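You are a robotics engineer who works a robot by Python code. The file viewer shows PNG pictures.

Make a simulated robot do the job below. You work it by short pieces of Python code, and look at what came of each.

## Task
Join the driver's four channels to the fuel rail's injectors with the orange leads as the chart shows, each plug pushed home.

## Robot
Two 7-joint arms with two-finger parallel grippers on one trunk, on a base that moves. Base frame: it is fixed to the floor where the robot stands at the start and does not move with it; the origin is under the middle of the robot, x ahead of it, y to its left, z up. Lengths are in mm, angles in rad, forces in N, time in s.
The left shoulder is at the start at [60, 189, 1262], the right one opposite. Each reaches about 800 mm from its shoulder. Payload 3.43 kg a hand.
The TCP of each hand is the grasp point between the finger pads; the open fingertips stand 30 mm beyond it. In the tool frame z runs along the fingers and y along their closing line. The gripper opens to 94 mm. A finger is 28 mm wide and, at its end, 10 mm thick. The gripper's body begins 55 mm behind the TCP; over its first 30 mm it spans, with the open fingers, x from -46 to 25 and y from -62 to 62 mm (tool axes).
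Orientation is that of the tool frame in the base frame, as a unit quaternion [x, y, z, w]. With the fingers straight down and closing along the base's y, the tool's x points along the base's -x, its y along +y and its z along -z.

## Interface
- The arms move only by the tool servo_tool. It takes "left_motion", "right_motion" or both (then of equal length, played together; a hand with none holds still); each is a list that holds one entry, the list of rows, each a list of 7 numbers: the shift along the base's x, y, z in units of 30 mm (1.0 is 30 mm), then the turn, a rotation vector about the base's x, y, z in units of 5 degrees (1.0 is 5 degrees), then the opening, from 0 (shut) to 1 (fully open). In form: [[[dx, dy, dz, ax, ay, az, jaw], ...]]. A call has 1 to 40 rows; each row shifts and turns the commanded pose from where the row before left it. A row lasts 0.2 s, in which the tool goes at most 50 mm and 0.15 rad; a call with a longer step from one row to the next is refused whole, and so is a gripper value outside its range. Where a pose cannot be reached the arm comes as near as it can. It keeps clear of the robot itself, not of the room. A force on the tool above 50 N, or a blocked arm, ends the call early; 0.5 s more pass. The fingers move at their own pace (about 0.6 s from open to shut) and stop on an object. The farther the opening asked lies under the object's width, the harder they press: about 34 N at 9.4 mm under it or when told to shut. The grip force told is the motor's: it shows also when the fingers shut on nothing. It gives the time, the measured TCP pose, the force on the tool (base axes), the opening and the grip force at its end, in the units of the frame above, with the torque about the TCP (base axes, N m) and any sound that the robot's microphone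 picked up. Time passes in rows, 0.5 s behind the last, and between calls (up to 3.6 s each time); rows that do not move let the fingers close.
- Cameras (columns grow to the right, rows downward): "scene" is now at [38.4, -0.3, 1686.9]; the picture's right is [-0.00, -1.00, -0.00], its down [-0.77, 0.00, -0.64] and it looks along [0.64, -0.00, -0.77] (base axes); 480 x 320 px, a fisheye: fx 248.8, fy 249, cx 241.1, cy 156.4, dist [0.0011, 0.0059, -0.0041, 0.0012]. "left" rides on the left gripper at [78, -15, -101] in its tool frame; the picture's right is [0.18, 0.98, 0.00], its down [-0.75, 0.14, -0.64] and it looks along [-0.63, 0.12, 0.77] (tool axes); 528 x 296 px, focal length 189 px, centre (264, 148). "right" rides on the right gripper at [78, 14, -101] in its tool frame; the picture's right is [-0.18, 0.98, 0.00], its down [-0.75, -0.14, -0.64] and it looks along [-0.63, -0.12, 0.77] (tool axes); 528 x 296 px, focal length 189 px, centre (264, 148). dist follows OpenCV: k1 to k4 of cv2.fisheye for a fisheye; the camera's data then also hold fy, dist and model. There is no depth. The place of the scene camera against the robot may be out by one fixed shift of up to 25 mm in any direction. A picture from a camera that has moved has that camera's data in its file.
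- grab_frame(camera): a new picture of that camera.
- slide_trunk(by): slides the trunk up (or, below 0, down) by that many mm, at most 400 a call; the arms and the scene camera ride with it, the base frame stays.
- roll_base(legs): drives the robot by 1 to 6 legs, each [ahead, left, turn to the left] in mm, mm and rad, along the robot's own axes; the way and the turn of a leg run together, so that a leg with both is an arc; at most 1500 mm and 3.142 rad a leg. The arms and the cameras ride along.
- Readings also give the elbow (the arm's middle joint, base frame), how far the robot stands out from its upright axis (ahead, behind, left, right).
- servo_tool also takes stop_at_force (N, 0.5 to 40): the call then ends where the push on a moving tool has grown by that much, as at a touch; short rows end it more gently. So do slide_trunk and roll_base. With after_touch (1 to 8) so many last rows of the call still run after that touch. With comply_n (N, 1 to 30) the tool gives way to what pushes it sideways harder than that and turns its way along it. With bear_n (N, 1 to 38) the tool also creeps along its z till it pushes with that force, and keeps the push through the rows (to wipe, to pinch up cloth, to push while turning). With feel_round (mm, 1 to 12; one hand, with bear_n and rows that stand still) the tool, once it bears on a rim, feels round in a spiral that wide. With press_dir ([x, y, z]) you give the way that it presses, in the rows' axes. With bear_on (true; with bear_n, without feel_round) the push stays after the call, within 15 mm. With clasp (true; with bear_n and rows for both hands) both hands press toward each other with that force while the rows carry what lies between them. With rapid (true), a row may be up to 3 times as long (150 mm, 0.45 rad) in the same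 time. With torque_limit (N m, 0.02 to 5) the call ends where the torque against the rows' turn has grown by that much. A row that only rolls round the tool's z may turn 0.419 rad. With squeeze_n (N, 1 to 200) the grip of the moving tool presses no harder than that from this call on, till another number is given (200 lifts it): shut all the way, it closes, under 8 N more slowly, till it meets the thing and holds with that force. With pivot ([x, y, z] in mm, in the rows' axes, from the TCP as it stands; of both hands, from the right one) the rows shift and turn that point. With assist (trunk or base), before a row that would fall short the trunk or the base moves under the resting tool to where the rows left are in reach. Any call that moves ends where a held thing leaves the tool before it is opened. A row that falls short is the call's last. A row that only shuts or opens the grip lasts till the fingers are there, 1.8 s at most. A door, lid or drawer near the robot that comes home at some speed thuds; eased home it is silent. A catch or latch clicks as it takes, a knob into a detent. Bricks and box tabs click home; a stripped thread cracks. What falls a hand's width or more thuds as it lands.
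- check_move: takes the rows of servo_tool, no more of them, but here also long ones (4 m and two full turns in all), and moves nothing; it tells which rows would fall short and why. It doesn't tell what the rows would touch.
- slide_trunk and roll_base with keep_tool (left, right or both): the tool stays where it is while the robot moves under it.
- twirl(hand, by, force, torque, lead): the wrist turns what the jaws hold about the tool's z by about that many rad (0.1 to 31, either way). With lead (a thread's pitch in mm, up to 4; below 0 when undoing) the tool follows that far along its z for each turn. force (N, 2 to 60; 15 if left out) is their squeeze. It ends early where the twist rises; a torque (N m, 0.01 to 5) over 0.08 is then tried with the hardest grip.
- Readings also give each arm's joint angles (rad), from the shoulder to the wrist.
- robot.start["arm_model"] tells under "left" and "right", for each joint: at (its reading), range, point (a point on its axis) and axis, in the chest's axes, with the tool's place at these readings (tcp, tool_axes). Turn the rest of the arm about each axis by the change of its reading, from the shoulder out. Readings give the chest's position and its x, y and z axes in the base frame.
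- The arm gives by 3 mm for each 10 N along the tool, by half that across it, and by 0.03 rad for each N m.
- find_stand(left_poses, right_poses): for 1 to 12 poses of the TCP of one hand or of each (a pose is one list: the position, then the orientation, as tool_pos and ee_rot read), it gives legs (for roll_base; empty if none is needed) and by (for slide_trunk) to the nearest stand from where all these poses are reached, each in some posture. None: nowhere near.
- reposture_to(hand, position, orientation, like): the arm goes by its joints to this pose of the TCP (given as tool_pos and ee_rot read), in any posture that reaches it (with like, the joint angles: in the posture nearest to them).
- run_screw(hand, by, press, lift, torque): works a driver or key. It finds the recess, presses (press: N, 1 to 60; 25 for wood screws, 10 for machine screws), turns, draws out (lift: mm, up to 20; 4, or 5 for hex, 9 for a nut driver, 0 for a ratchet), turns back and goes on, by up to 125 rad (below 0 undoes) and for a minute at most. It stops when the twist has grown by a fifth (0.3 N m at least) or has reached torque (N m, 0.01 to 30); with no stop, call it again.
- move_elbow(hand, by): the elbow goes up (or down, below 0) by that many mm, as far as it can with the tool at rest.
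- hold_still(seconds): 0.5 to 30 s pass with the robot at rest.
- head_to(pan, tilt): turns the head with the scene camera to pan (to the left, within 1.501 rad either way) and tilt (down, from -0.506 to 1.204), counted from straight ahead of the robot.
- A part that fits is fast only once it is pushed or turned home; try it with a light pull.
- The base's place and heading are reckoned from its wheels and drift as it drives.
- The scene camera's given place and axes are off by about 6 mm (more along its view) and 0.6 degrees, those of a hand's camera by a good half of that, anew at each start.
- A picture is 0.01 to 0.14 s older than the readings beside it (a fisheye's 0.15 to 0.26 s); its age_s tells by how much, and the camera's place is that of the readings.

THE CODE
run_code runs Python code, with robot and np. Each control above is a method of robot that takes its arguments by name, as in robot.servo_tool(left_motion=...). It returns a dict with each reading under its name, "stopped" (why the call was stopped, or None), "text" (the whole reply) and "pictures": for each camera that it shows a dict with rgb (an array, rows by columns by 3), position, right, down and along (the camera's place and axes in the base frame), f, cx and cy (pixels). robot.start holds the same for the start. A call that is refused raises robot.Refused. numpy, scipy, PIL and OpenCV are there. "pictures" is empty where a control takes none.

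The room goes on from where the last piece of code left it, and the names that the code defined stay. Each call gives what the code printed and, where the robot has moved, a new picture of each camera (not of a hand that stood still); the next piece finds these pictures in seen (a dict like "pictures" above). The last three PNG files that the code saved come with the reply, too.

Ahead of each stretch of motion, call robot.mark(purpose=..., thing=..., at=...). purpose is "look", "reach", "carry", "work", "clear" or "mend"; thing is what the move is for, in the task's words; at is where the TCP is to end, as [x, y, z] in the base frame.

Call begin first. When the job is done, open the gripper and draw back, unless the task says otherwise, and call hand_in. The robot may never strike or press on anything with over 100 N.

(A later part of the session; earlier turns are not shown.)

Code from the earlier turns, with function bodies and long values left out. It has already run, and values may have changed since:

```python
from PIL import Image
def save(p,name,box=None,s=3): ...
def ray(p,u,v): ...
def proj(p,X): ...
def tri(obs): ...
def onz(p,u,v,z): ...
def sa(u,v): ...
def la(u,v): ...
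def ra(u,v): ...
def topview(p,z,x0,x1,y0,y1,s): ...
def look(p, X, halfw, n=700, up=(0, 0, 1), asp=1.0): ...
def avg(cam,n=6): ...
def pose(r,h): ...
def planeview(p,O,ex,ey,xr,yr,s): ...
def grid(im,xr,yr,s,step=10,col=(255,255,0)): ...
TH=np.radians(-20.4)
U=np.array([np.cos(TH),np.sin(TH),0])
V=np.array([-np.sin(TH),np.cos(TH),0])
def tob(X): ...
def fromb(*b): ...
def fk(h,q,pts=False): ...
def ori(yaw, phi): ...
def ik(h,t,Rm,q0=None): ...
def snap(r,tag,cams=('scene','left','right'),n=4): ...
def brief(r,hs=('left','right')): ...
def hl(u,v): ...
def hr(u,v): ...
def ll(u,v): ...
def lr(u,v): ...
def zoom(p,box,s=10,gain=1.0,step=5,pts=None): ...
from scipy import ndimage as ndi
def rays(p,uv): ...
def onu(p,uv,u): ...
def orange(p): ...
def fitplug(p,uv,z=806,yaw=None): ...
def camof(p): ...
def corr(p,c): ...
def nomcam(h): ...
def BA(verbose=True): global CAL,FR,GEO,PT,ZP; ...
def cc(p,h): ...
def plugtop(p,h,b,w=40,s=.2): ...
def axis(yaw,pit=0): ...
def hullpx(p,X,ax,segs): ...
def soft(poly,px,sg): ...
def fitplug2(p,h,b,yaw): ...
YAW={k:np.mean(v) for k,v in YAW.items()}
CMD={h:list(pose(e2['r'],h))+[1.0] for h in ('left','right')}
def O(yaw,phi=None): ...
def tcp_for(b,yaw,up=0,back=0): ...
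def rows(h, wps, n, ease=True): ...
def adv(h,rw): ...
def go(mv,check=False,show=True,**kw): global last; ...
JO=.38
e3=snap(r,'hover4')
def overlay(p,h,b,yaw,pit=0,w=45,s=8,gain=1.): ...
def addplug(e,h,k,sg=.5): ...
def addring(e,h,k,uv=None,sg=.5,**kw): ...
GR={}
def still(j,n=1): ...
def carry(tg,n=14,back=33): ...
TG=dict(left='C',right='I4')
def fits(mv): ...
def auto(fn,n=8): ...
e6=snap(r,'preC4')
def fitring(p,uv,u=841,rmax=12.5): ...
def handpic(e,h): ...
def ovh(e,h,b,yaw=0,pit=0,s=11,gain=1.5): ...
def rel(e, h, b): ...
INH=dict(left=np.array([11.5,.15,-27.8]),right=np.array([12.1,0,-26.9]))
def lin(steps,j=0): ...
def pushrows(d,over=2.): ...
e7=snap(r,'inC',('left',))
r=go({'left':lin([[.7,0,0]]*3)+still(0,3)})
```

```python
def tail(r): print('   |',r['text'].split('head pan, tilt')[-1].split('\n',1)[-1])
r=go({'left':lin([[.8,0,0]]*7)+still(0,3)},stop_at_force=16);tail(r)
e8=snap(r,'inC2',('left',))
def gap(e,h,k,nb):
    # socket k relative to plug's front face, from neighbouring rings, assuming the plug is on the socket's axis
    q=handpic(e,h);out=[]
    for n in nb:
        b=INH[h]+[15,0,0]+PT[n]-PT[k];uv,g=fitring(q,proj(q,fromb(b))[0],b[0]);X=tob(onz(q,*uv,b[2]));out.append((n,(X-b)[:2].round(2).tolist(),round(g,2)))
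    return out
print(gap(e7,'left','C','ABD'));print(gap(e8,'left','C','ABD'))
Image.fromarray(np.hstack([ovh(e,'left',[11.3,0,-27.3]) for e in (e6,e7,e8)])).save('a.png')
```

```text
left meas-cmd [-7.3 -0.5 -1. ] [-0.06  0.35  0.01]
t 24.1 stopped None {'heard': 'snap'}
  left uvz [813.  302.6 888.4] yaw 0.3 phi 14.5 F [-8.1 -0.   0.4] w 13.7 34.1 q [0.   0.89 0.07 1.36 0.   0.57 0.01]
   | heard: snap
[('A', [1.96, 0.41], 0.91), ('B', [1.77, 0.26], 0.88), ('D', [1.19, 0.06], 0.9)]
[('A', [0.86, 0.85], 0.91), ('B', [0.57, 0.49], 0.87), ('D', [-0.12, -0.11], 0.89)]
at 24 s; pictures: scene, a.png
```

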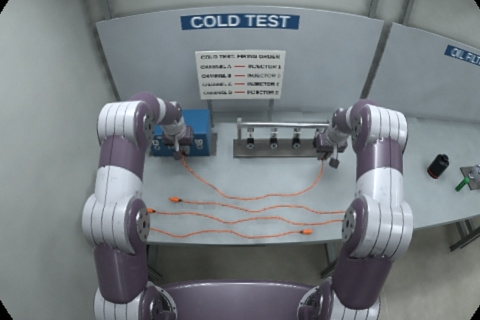

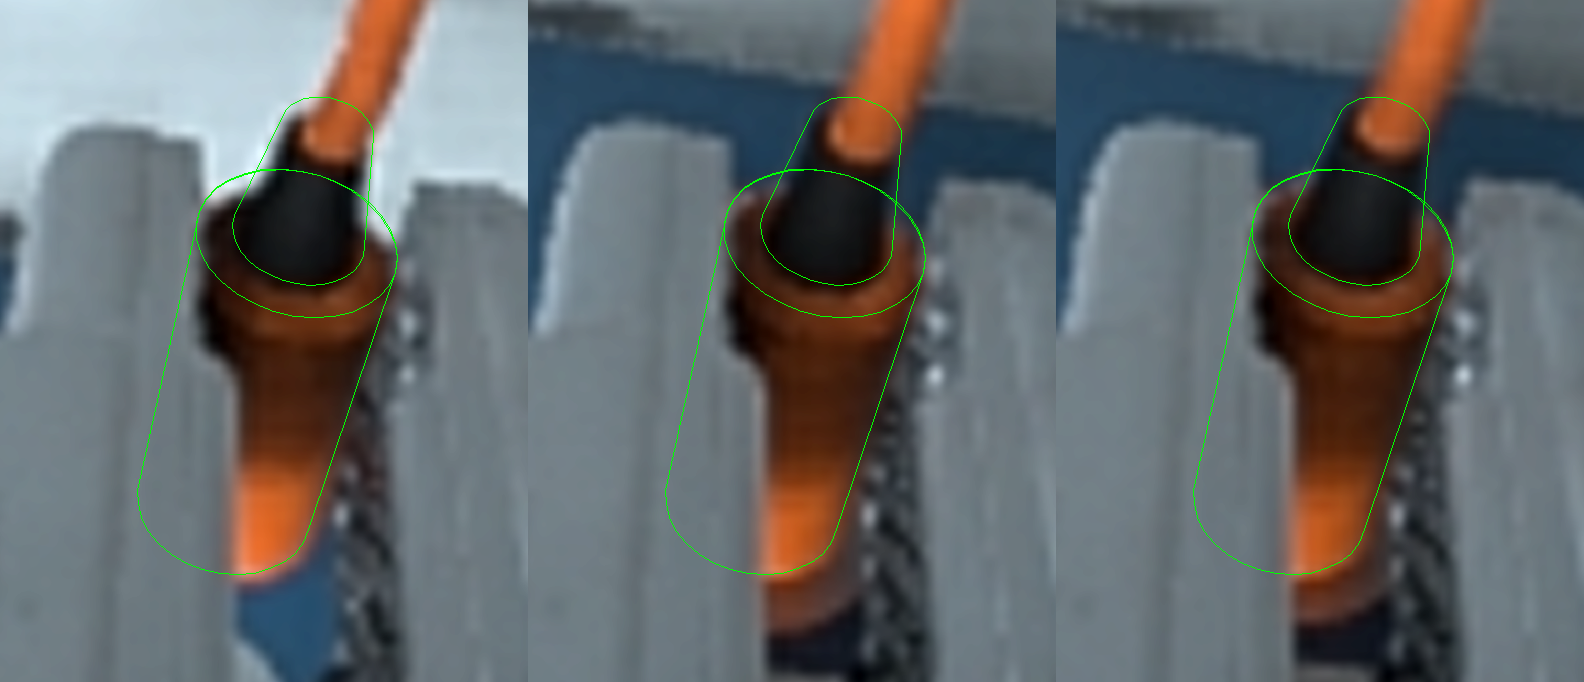

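```python
r=go({'left':lin([[-2,0,0],[-2.5,0,0],[-2,0,0],[-1,0,0]])+still(0,2)});tail(r)
e9=snap(r,'pullC',('left',));print(gap(e9,'left','C','ABD'))
def pushrows(d,over=6.5):
    a=d[0]-10;w=np.array([.7,1,1,.9,.6]);w/=w.sum();wl=np.array([1,1,1,0,0])/3
    n=int(round((10+over)/1.6))
    return lin([[a*x,d[1]*y,d[2]*y] for x,y in zip(w,wl)]+[[(10+over)/n,0,0]]*n)+still(0,2)
robot.mark(purpose='work',thing='plug into injector 4',at=(CMD['right'][0]+fromb(31.5,1.6,1.1)).tolist())
print('expected seat u',782.2+31.5)
r=go({'right':pushrows([31.5,1.6,1.1])},stop_at_force=18);tail(r);e10=snap(r,'in4',('right',))
print(gap(e10,'right','I4',['I3','I2']))
Image.fromarray(np.hstack([ovh(e,'right',[11.3,0,-27.3]) for e in (e6,e10)])).save('a.png')
```

```text
left meas-cmd [ 1.8  1.2 -2.3] [ 0.01 -0.69  0.  ]
t 25.4 stopped None {}
  left uvz [814.6 304.2 887.1] yaw 0.3 phi 15.5 F [ 7.1 -0.1 -4.5] w 13.7 33.9 q [0.   0.87 0.08 1.39 0.   0.53 0.  ]
   | : [0.0, 0.874]
[('A', [1.02, 1.01], 0.9), ('B', [0.76, 0.59], 0.87), ('D', [0.1, -0.16], 0.89)]
expected seat u 813.7
  right meas-cmd [-7.5  0.8  0.9] [ 0.12  1.   -0.37]
t 29.0 stopped None {'heard': 'snap'}
  right uvz [ 813.9 -185.1  889.6] yaw -0.4 phi 14.0 F [-14.9  -2.6   4.8] w 13.3 34.3 q [ 0.22  0.85  0.26  1.12  0.08  0.67 -0.27]
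   | heard: snap
[('I3', [-1.23, -0.5], 0.86), ('I2', [-2.22, -0.95], 0.83)]
at 29 s; pictures: scene, right, a.png
```

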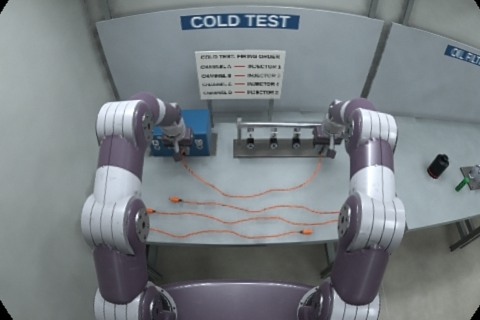

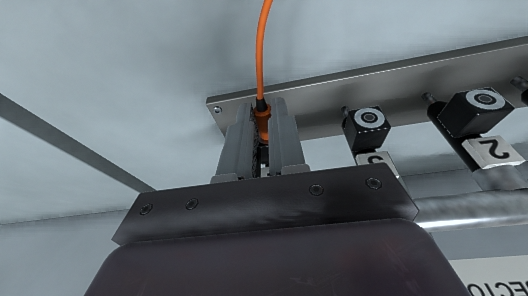

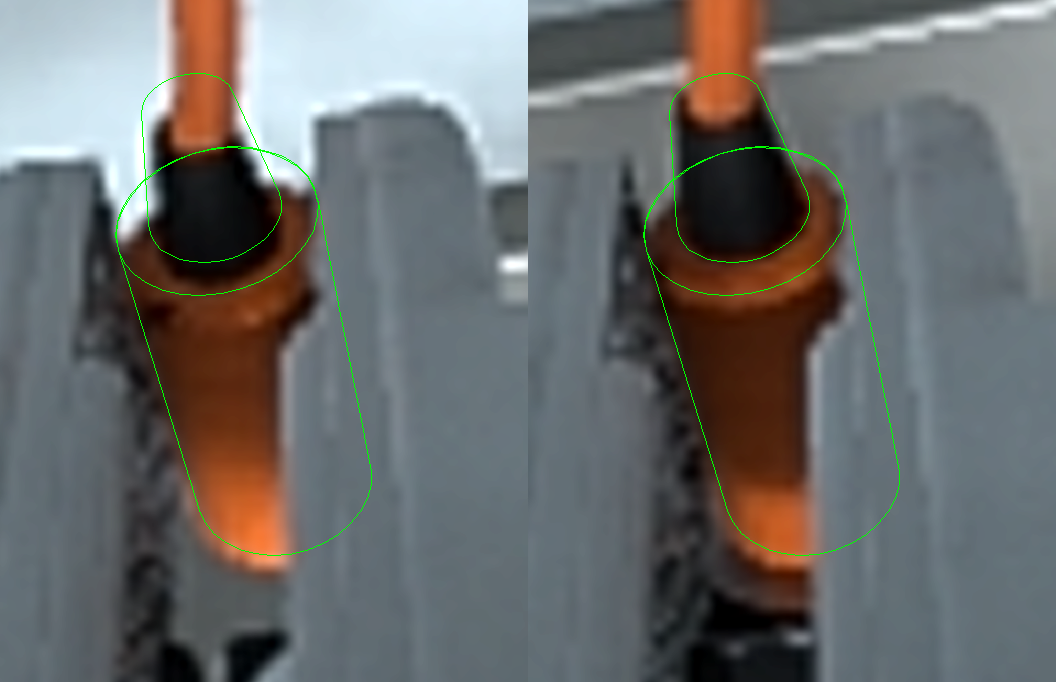

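```python
r=go({'right':lin([[-2.5,0,0],[-3,0,0],[-2.2,0,0],[-1,0,0]])+still(0,2),'left':lin([[.7,0,0]]*4)+still(0,2)});tail(r)
e11=snap(r,'pull4');print(gap(e11,'right','I4',['I3','I2']),gap(e11,'left','C','ABD'))
Image.fromarray(np.hstack([ovh(e,'right',[11.3,0,-27.3]) for e in (e10,e11)])).save('a.png')
def benchtop(p,s=.8):
    xr=(-680,460);yr=(-950,-470);return grid(planeview(p,fromb(0,14,807),-V,-U,xr,yr,s),xr,yr,s,100)
Image.fromarray(np.vstack([benchtop(e3['scene']),benchtop(e11['scene'])])).save('b.png')
```

```text
right meas-cmd [ 0.6  0.4 -1.1] [ 0.14 -0.51 -0.27]
  left meas-cmd [-2.6 -0.5 -1.4] [-0.1   0.1  -0.24]
t 30.3 stopped None {}
  right uvz [ 813.2 -185.5  887.6] yaw -0.3 phi 15.5 F [ 7.2  1.9 -1.6] w 13.3 34.1 q [ 0.22  0.82  0.28  1.16  0.11  0.62 -0.3 ]
  left uvz [813.  302.6 888. ] yaw 0.1 phi 14.7 F [-5.3 -1.   0.1] w 13.6 34.1 q [ 0.    0.87  0.08  1.38  0.01  0.55 -0.  ]
   | : [0.0, 0.874]
[('I3', [-1.38, -0.65], 0.86), ('I2', [-2.28, -1.79], 0.84)] [('A', [3.36, 1.61], 0.91), ('B', [3.16, 0.87], 0.88), ('D', [2.57, -0.15], 0.91)]
at 30 s; pictures: scene, a.png, b.png
```

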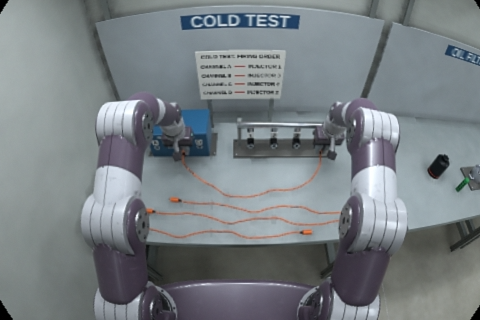

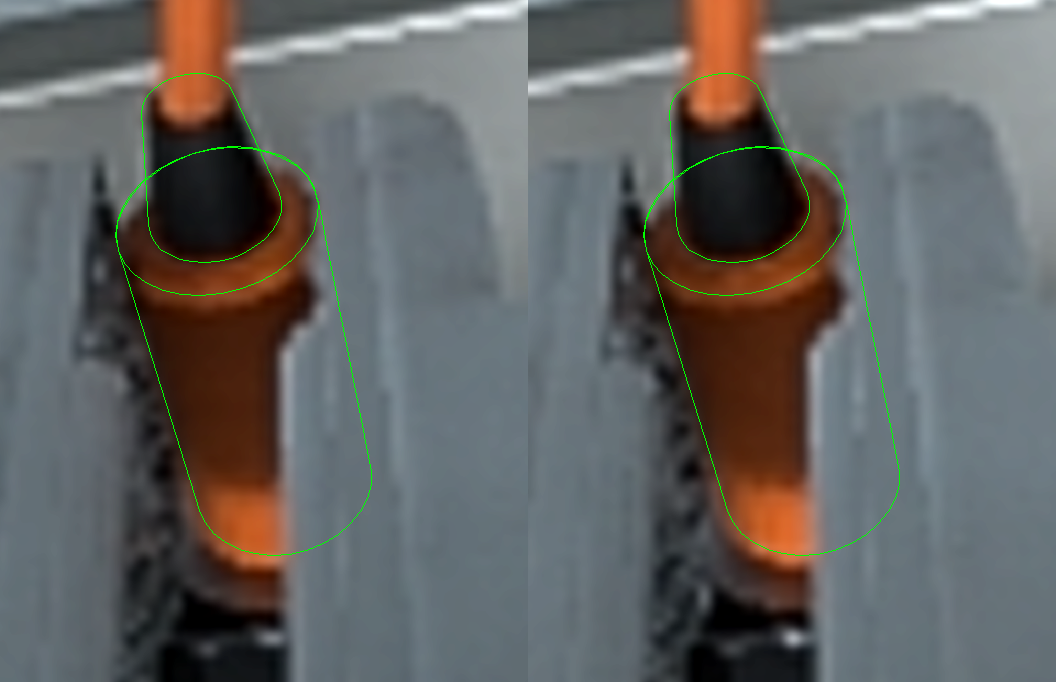

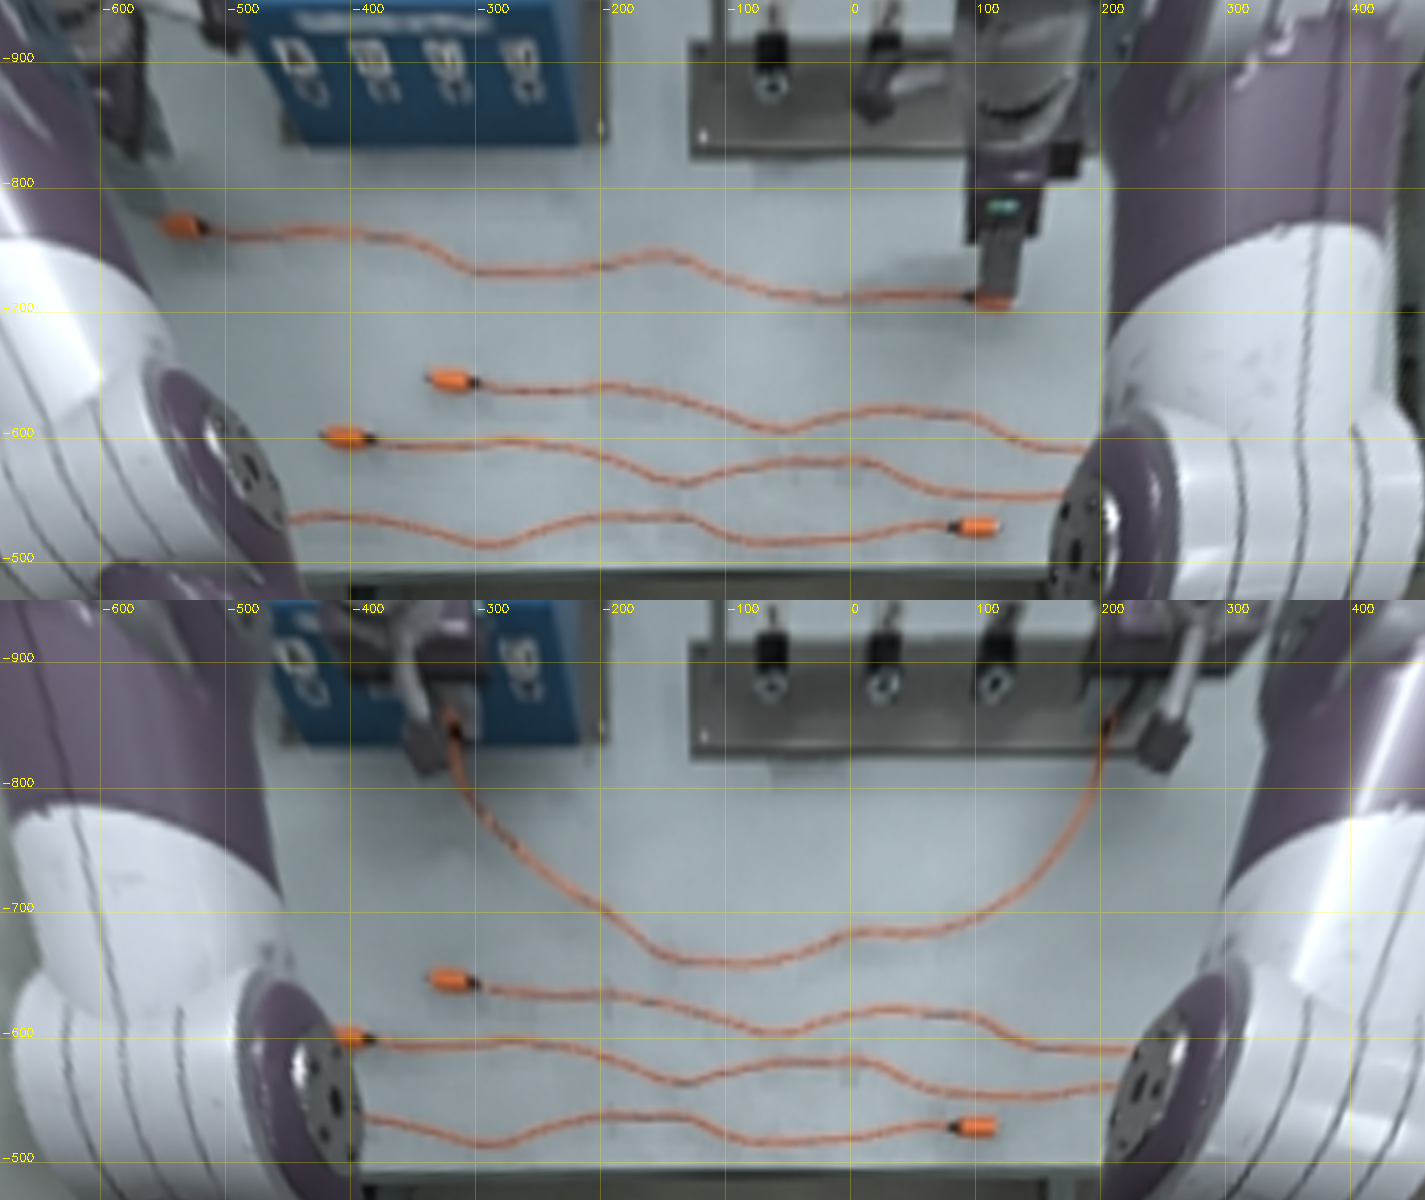

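```python
Image.fromarray(np.hstack([ovh(e,'left',[11.3,0,-27.3]) for e in (e8,e9,e11)])).save('a.png')
for e in (e7,e8,e9,e10,e11): brief(e['r'],['left']); print(tob(e['left']['position']) if 'left' in e else '', e['r']['chest position'])
```

```text
t 20.5 stopped stopped in row 9 (left hand): the force on the tool changed by as much as was asked; the commanded pose now lies on the row's line, as far along as the tool got {}
  left uvz [812.6 303.1 889.4] yaw 0.3 phi 14.8 F [ 3.8  0.4 -2.3] w 13.8 34.0 q [0.   0.87 0.07 1.38 0.   0.55 0.  ]
[711.706 287.833 966.3  ] [234.3, 35.5, 1083.0]
t 24.1 stopped None {'heard': 'snap'}
  left uvz [813.  302.6 888.4] yaw 0.3 phi 14.5 F [-8.1 -0.   0.4] w 13.7 34.1 q [0.   0.89 0.07 1.36 0.   0.57 0.01]
[715.111 287.286 967.5  ] [234.4, 34.8, 1081.4]
t 25.4 stopped None {}
  left uvz [814.6 304.2 887.1] yaw 0.3 phi 15.5 F [ 7.1 -0.1 -4.5] w 13.7 33.9 q [0.   0.87 0.08 1.39 0.   0.53 0.  ]
[711.554 287.67  965.4  ] [235.9, 35.5, 1082.7]
t 29.0 stopped None {'heard': 'snap'}
  left uvz [812.6 302.4 887.8] yaw 0.3 phi 15.3 F [ 3.2  1.3 -4.7] w 13.6 34.1 q [0.   0.87 0.08 1.38 0.   0.54 0.  ]
 [232.2, 37.1, 1082.3]
t 30.3 stopped None {}
  left uvz [813.  302.6 888. ] yaw 0.1 phi 14.7 F [-5.3 -1.   0.1] w 13.6 34.1 q [ 0.    0.87  0.08  1.38  0.01  0.55 -0.  ]
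[712.41  288.522 966.3  ] [234.9, 34.6, 1081.4]
at 30 s; pictures: a.png
```

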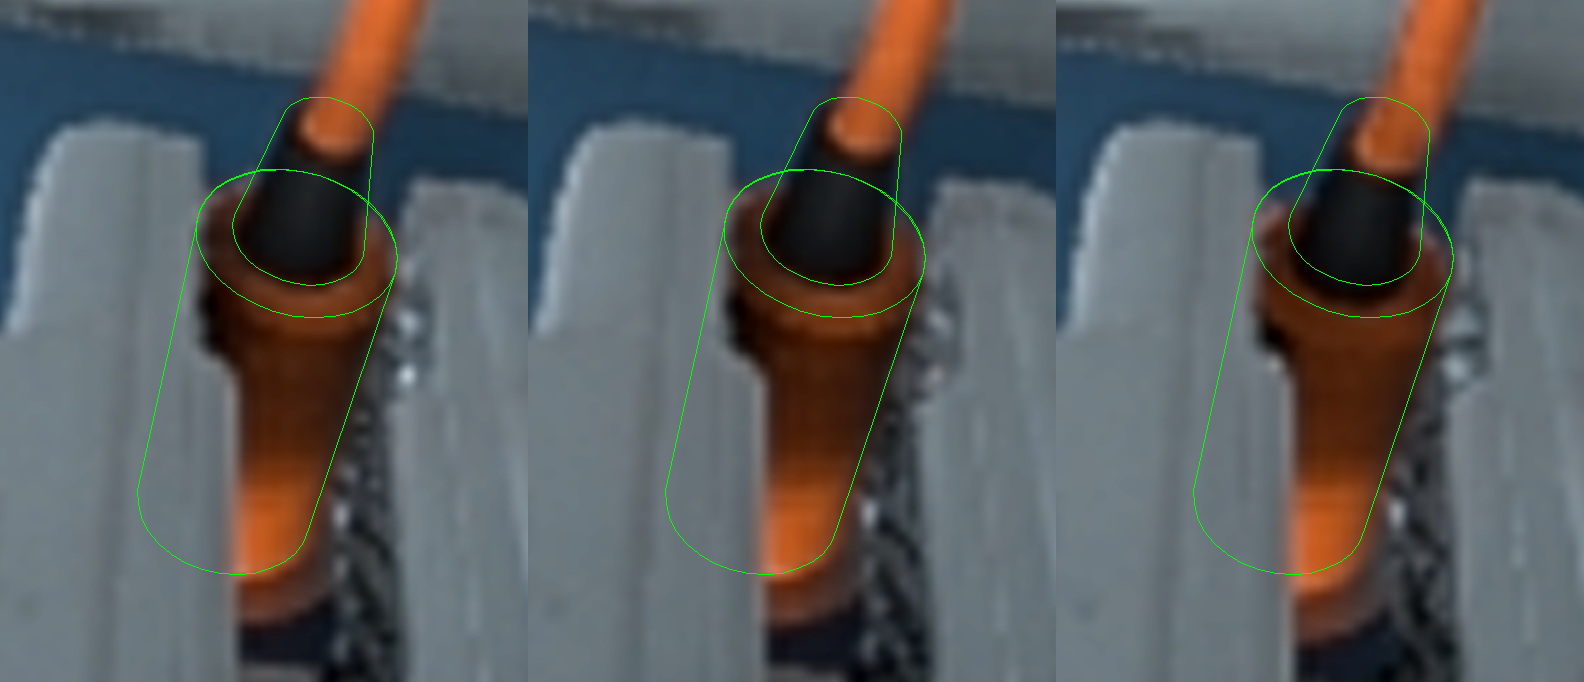

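```python
def frontedge(e,h):
    # apparent f of the plug's front face, by the top rim (assuming w as in INH)
    q=handpic(e,h);a=np.asarray(e[h]['rgb'],float);ch=a[...,0];out=[]
    for ang in ((12,22,32) if h=='left' else (-12,-22,-32)):
        fs=np.arange(19,35,.1);X=np.array([fromb(f,7*np.sin(np.radians(ang)),INH[h][2]+7*np.cos(np.radians(ang))) for f in fs]);uv=proj(q,X)
        y=ndi.map_coordinates(ch,uv[:,::-1].T,order=3);g=-ndi.gaussian_filter1d(y,8,order=1);out.append(fs[np.argmax(g)])
    return np.round(out,1)
for e in (e7,e8,e9,e11): print(frontedge(e,'left'),gap(e,'left','C','BD'))
for e in (e10,e11): print(frontedge(e,'right'),gap(e,'right','I4',['I3']))
```

```text
[26.6 27.1 27.5] [('B', [1.77, 0.26], 0.88), ('D', [1.19, 0.06], 0.9)]
[26.6 27.1 27.4] [('B', [0.57, 0.49], 0.87), ('D', [-0.12, -0.11], 0.89)]
[26.5 27.2 27.5] [('B', [0.76, 0.59], 0.87), ('D', [0.1, -0.16], 0.89)]
[27.7 28.8 29.2] [('B', [3.16, 0.87], 0.88), ('D', [2.57, -0.15], 0.91)]
[26.7 26.9 27.4] [('I3', [-1.23, -0.5], 0.86)]
[26.4 26.7 26.3] [('I3', [-1.38, -0.65], 0.86)]
at 30 s; pictures: none, as the robot has not moved
```

```python
robot.mark(purpose='work',thing='press plug home in channel C',at=pose(r,'left')[0].tolist())
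r=go({'left':lin([[.4,0,0]]+[[1.2,0,0]]*4)+still(0,2),'right':lin([[1.5,0,0]]*2+[[.5,0,0]]*3)+still(0,2)});tail(r)
e12=snap(r,'repress');print(frontedge(e12,'left'),gap(e12,'left','C','BD'));print(frontedge(e12,'right'),gap(e12,'right','I4',['I3']))
Image.fromarray(np.hstack([ovh(e,'left',[11.3,0,-27.3]) for e in (e8,e11,e12)])).save('a.png')
```

```text
left meas-cmd [-6.8 -0.  -2.1] [-0.16  0.33 -0.11]
  right meas-cmd [-3.6  0.4 -0.7] [ 0.15  0.07 -0.27]
t 31.8 stopped None {}
  left uvz [814.  303.1 887.3] yaw 0.2 phi 14.5 F [-8.5 -2.3 -2.2] w 13.6 34.3 q [ 0.    0.9   0.07  1.35  0.01  0.57 -0.  ]
  right uvz [ 813.6 -185.4  888. ] yaw -0.3 phi 14.9 F [-5.3  1.6  2.1] w 13.3 33.9 q [ 0.22  0.84  0.26  1.13  0.1   0.65 -0.29]
   | : [0.0, 0.874]
[27.1 28.3 28.6] [('B', [1.61, 0.95], 0.88), ('D', [1.12, -0.28], 0.9)]
[26.5 26.8 26.3] [('I3', [-1.46, -0.69], 0.86)]
at 32 s; pictures: scene, a.png
```

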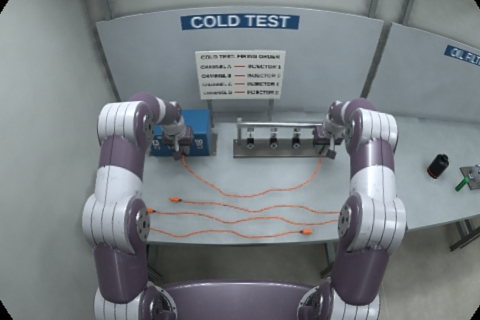

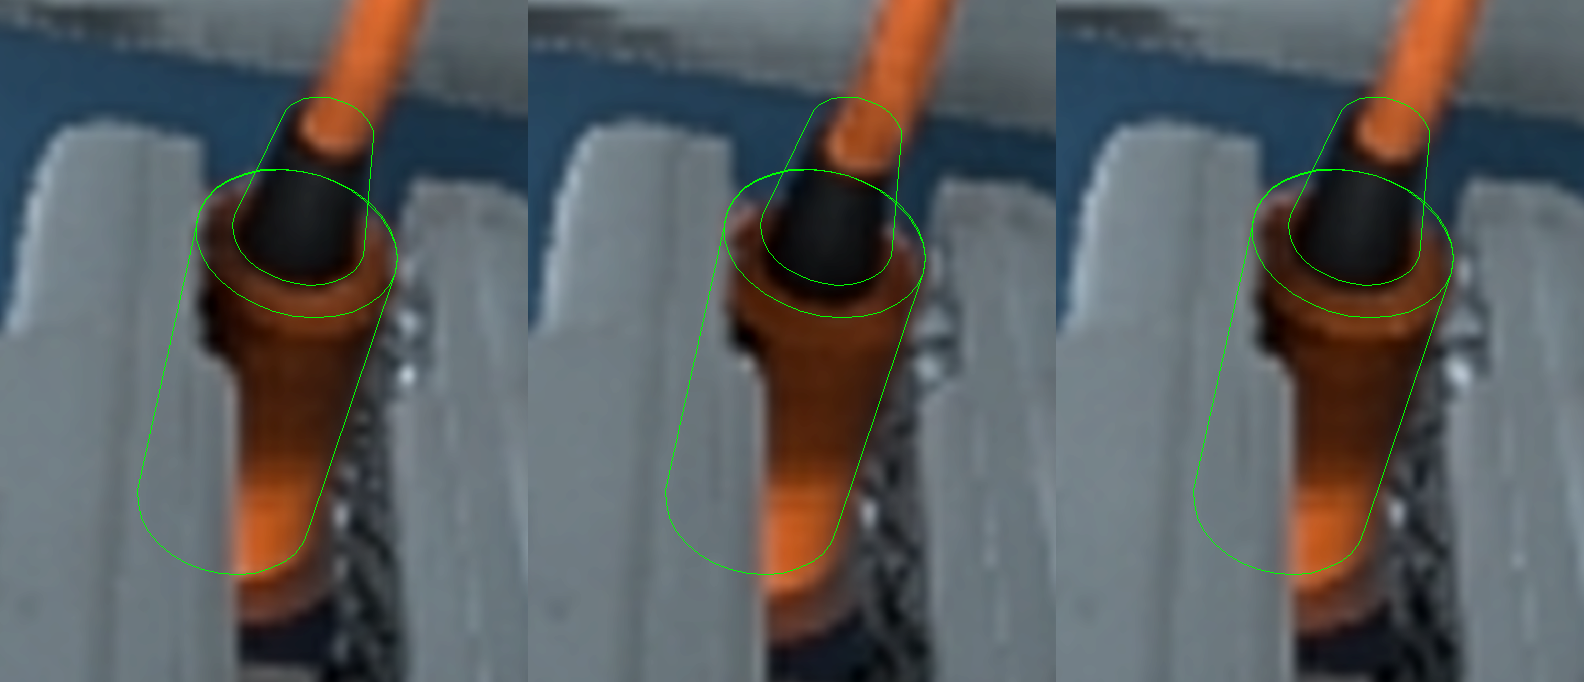

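```python
r=go({'left':lin([[1,0,0]]*3)+still(0,2),'right':lin([[.3,0,0]]*3)+still(0,2)});tail(r)
e13=snap(r,'repress2');print(frontedge(e13,'left'),gap(e13,'left','C','BD'));print(frontedge(e13,'right'),gap(e13,'right','I4',['I3']))
Image.fromarray(np.hstack([ovh(e,'left',[11.3,0,-27.3]) for e in (e8,e12,e13)])).save('a.png')
```

```text
left meas-cmd [-8.7  0.8 -2.5] [-0.21  0.67 -0.23]
  right meas-cmd [-4.5  0.3 -0.7] [ 0.22  0.33 -0.24]
t 32.9 stopped None {}
  left uvz [815.1 303.9 886.9] yaw 0.1 phi 14.2 F [-11.5  -1.6  -0.4] w 13.6 34.3 q [ 0.    0.91  0.06  1.34  0.    0.59 -0.  ]
  right uvz [ 813.6 -185.5  888. ] yaw -0.3 phi 14.7 F [-7.1  1.2  3.3] w 13.4 34.3 q [ 0.22  0.85  0.26  1.12  0.1   0.66 -0.29]
   | : [0.0, 0.874]
[26.5 27.1 27.6] [('B', [0.4, 1.04], 0.87), ('D', [-0.16, -0.34], 0.9)]
[26.3 26.7 26.3] [('I3', [-1.52, -0.69], 0.87)]
at 33 s; pictures: scene, a.png
```

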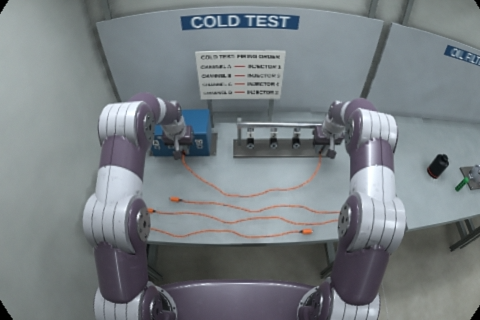

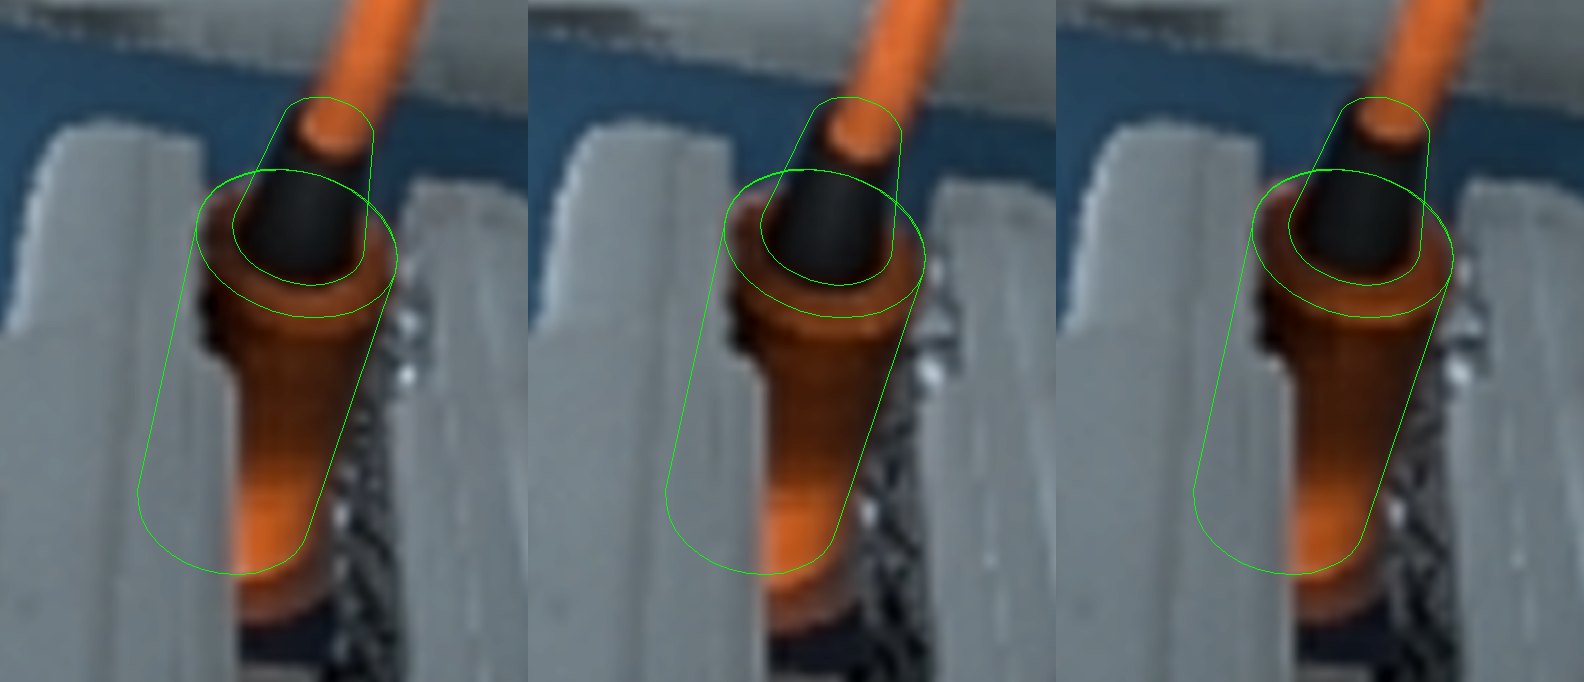

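```python
def curyaw(h): f=-CMD[h][1][:,0];return np.degrees(np.arctan2(f[1],f[0])-TH)
def release(un):
    robot.mark(purpose='clear',thing='seated plugs',at=pose(last,'left')[0].tolist())
    return go({h:lin([[-d/2,0,0]]*2)+lin([[-1.2,0,0]],JO)+still(JO) for h,d in un.items()})
def tonext(tg,n):
    mv={}
    for h,k in tg.items():
        t0=tob(CMD[h][0]);t1=tob(tcp_for(PT[k],YAW[k],up=40))
        m1=t0+[-16,0,30];m2=t0+(t1-t0)*[.62,.55,0];m2[2]=t0[2]+42
        mv[h]=rows(h,[(.14,fromb(m1),O(YAW[k]*.03),JO),(.6,fromb(m2),O(YAW[k]*.56),JO),(1,fromb(t1),O(YAW[k]),JO)],n)
    return mv
r=release(dict(left=4.7,right=1.5));e14=snap(r,'relC4')
print(frontedge(e14,'left'),gap(e14,'left','C','AD'));print(frontedge(e14,'right'),gap(e14,'right','I4',['I3']))
Image.fromarray(np.hstack([overlay(e14[h],h,PT[k]-[15,0,0],0,gain=1.4) for h,k in TG.items()])).save('a.png')
NX=dict(left='L3',right='R3');mv=auto(lambda n:tonext(NX,n));go(mv,check=True)
```

```text
left meas-cmd [-1.9  0.3  0.4] [-0.21 -0.04 -0.14]
  right meas-cmd [-2.6  0.2 -0.2] [ 0.26  0.1  -0.24]
t 34.0 stopped None {}
  left uvz [816.  303.4 889.8] yaw 0.2 phi 14.9 F [0.6 0.2 0.6] w 35.2 0.1 q [ 0.    0.88  0.07  1.36  0.01  0.56 -0.  ]
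  right uvz [ 812.8 -185.7  888.5] yaw -0.3 phi 14.9 F [0.5 0.3 0.8] w 35.3 0.0 q [ 0.22  0.84  0.27  1.14  0.1   0.65 -0.29]
[30.  30.2 30.6] [('A', [-2.09, 0.24], 0.88), ('D', [-2.66, 0.33], 0.88)]
[32.  32.4 32.6] [('I3', [-1.71, 0.09], 0.86)]
rows 24
every row is in reach
at 34 s; pictures: scene, right, left, a.png
```

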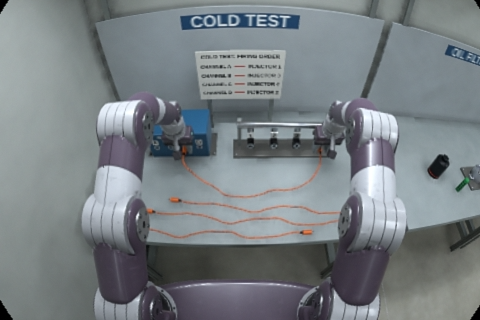

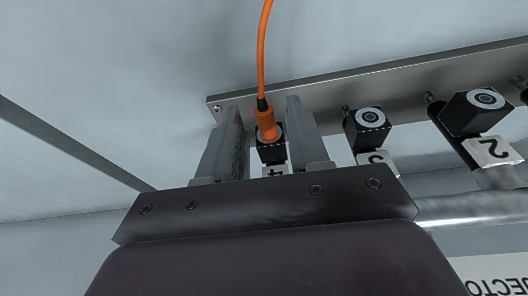

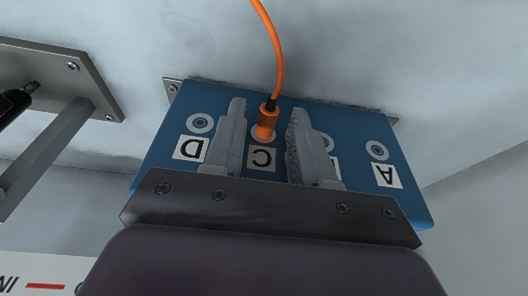

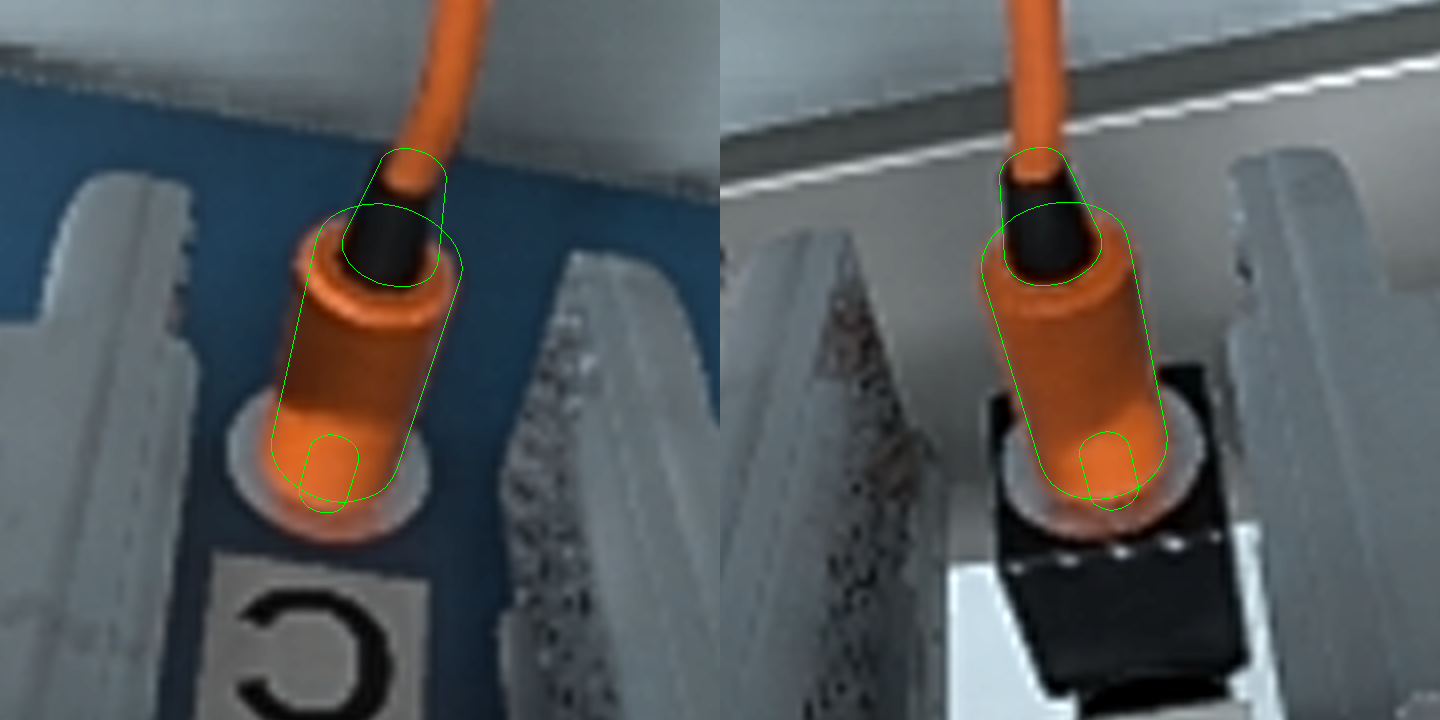

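```python
robot.mark(purpose='reach',thing='both plugs of the second orange lead',at=tcp_for(PT['L3'],YAW['L3']).tolist())
r=go(mv)
def hoverfit(r,tag):
    global GR
    e=snap(r,tag);GR={};ims=[]
    for h,k in NX.items():
        b,y,uv,rms=fitplug2(e[h],h,PT[k],YAW[k]);ims.append(overlay(e[h],h,b,y))
        bc=tob(CMD[h][0])+rel(e,h,b);print(k,b.round(1),round(y,1),round(rms,2),'prior',PT[k].round(1),round(YAW[k],1),'in cmd frame',bc.round(1))
        GR[h]=(bc,y)
    Image.fromarray(np.hstack(ims)).save('a.png');return e
e15=hoverfit(r,'hover3')
```

```text
left meas-cmd [-1.5  0.1 -0.4] [ 0.21  0.08 -0.12]
  right meas-cmd [-0.9 -0.9 -2. ] [ 0.21 -0.19 -0.32]
t 39.3 stopped None {}
  left uvz [649.3 312.5 873.4] yaw 85.6 phi 15.2 F [-0.4  0.3  0.6] w 35.2 0.0 q [-0.11  0.52  0.37  1.77 -0.51  0.56  2.06]
  right uvz [ 593.9 -325.3  871.8] yaw -97.0 phi 14.8 F [-0.2 -0.4  0.3] w 35.3 0.1 q [ 0.53  0.4   0.62  1.56 -0.51  0.5   1.6 ]
L3 [651.2 322.6 806.9] 83.3 0.12 prior [651.6 322.9 806.9] 85.7 in cmd frame [654.  324.2 807.1]
R3 [ 594.3 -334.2  806.9] -95.5 0.1 prior [ 593.6 -334.9  806.9] -96.7 in cmd frame [ 594.5 -334.   809.3]
at 39 s; pictures: scene, right, left, a.png
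```

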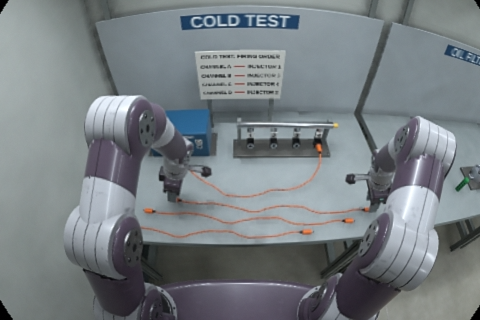

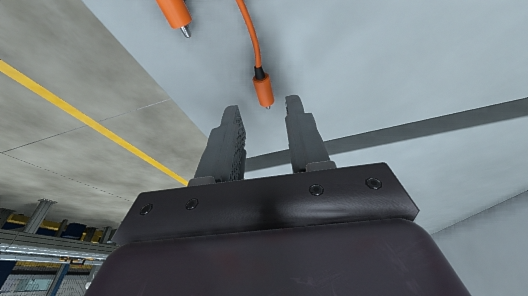

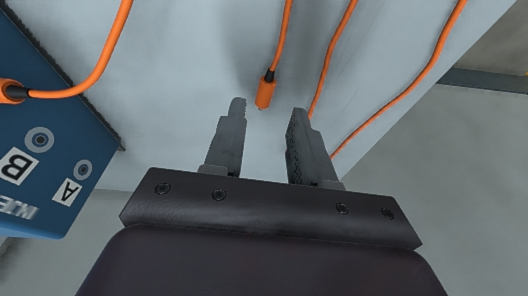

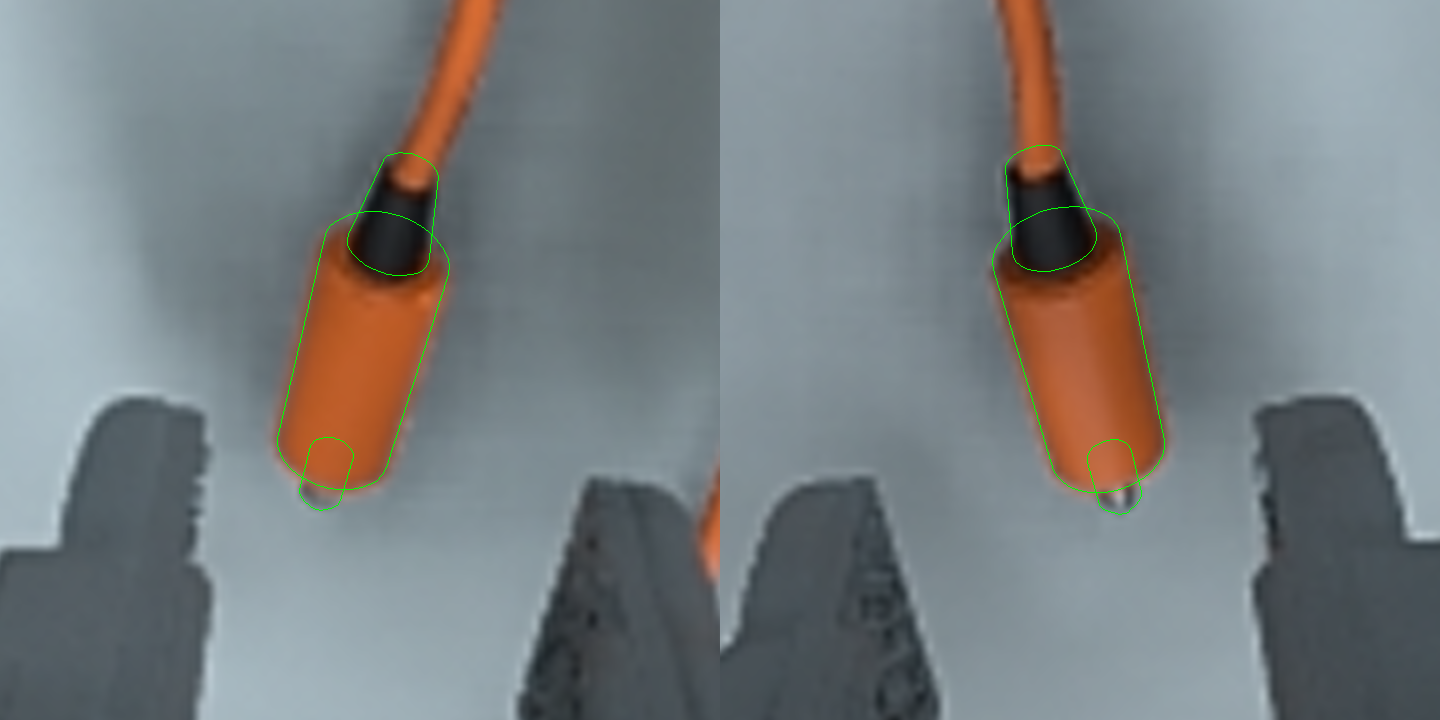

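```python
def camtcp(e,h): return e[h]['position']-pose(e['r'],h)[1]@nomcam(h)['position']
def sync(e,g=.6,hs=('left','right')):
    for h in hs:
        d=(pose(e['r'],h)[0]+camtcp(e,h))/2-CMD[h][0];CMD[h][0]=CMD[h][0]+g*d;print('  sync',h,tob(d).round(1))
def pick(e):
    global INH
    sync(e,.8);mv={};G_={}
    for h,k in NX.items():
        b,y,uv,rms=fitplug2(e[h],h,PT[k],YAW[k])
        if np.linalg.norm(b-PT[k])<2.5: b=(b+PT[k])/2;y=(y+YAW[k])/2
        G_[h]=(b,y);mv[h]=rows(h,[(1,tcp_for(b,y,up=.1,back=.3),O(y),JO)],6)
    r=go(mv,stop_at_force=5)
    if r['stopped']: return None
    ed=snap(r,'down');sync(ed,.5)
    for h,k in NX.items():
        b,y,uv,rms=fitplug2(ed[h],h,G_[h][0],G_[h][1]);w=ZP-CMD[h][0][2]
        X=tob(onz(handpic(ed,h),*uv,w));print(k,'in hand',X.round(1),'dyaw',round(y-curyaw(h),1));INH[h]=np.array([X[0],.15 if h=='left' else 0,w])
    r=go({h:still(0) for h in NX});eg=snap(r,'grip');return ed,eg
out=pick(e15)
if out and all(12.5<last[h+'_grip_width']<14.6 for h in NX):
    ed,eg=out;TG=dict(left='B',right='I3');mv=auto(lambda n:carry(TG,n,back=26))
    robot.mark(purpose='carry',thing='orange lead to channel B and injector 3',at=tcp_for(PT['B']-[15,0,0],0,back=26).tolist())
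    r=go(mv);ep=snap(r,'preB3')
    Image.fromarray(np.vstack([np.hstack([ovh(e,h,INH[h],s=9) for e in (ed,eg,ep)]) for h in ('left','right')])).save('a.png')
```

```text
sync left [-2.1 -0.5 -0.1]
  sync right [-0.5 -0.6 -2.2]
  left meas-cmd [-1.  -0.1 -0.3] [ 0.27 -0.05 -0.44]
  right meas-cmd [-0.6  0.3  1.4] [ 0.06 -0.15 -0.39]
t 41.5 stopped None {}
  left uvz [649.3 311.8 833.6] yaw 84.1 phi 15.3 F [-0.2  0.5 -0.5] w 35.2 0.1 q [-0.12  0.59  0.43  1.72 -0.61  0.48  2.14]
  right uvz [ 594.5 -323.4  835.3] yaw -96.5 phi 14.9 F [-0.   0.1 -0.2] w 35.3 0.1 q [ 0.52  0.47  0.68  1.51 -0.58  0.44  1.68]
  sync left [-1.3 -0.9 -0.3]
  sync right [-0.7  0.2  1. ]
L3 in hand [ 12.7  -0.7 -26.8] dyaw -1.2
R3 in hand [ 12.1  -0.3 -27.5] dyaw 0.9
  left meas-cmd [-1.   1.1  0.1] [ 0.27 -0.05 -0.44]
  right meas-cmd [-0.6 -0.2  0.6] [ 0.22 -0.13 -0.39]
t 42.1 stopped None {}
  left uvz [648.7 312.6 833.9] yaw 84.1 phi 15.3 F [-0.5  0.6  0.3] w 13.5 33.7 q [-0.12  0.59  0.43  1.72 -0.61  0.48  2.14]
  right uvz [ 594.2 -323.8  835. ] yaw -96.5 phi 14.8 F [ 0.8  0.1 -0.7] w 13.4 34.3 q [ 0.53  0.47  0.68  1.51 -0.58  0.44  1.68]
rows 23
  left meas-cmd [-0.5  1.3 -0.7] [ 0.12 -0.28 -0.39]
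  right meas-cmd [-0.6  1.7  0. ] [ 0.18  0.07 -0.5 ]
t 47.0 stopped None {}
  left uvz [787.9 358.4 888. ] yaw -0.4 phi 15.3 F [-0.  -0.2 -0.4] w 13.5 33.7 q [ 0.12  0.8   0.11  1.49  0.06  0.48 -0.17]
  right uvz [ 788.4 -100.2  888.2] yaw -0.5 phi 14.9 F [ 0.3  0.2 -1.3] w 13.6 34.0 q [ 0.05  0.7   0.32  1.34  0.03  0.52 -0.07]
at 47 s; pictures: scene, right, left, a.png
```

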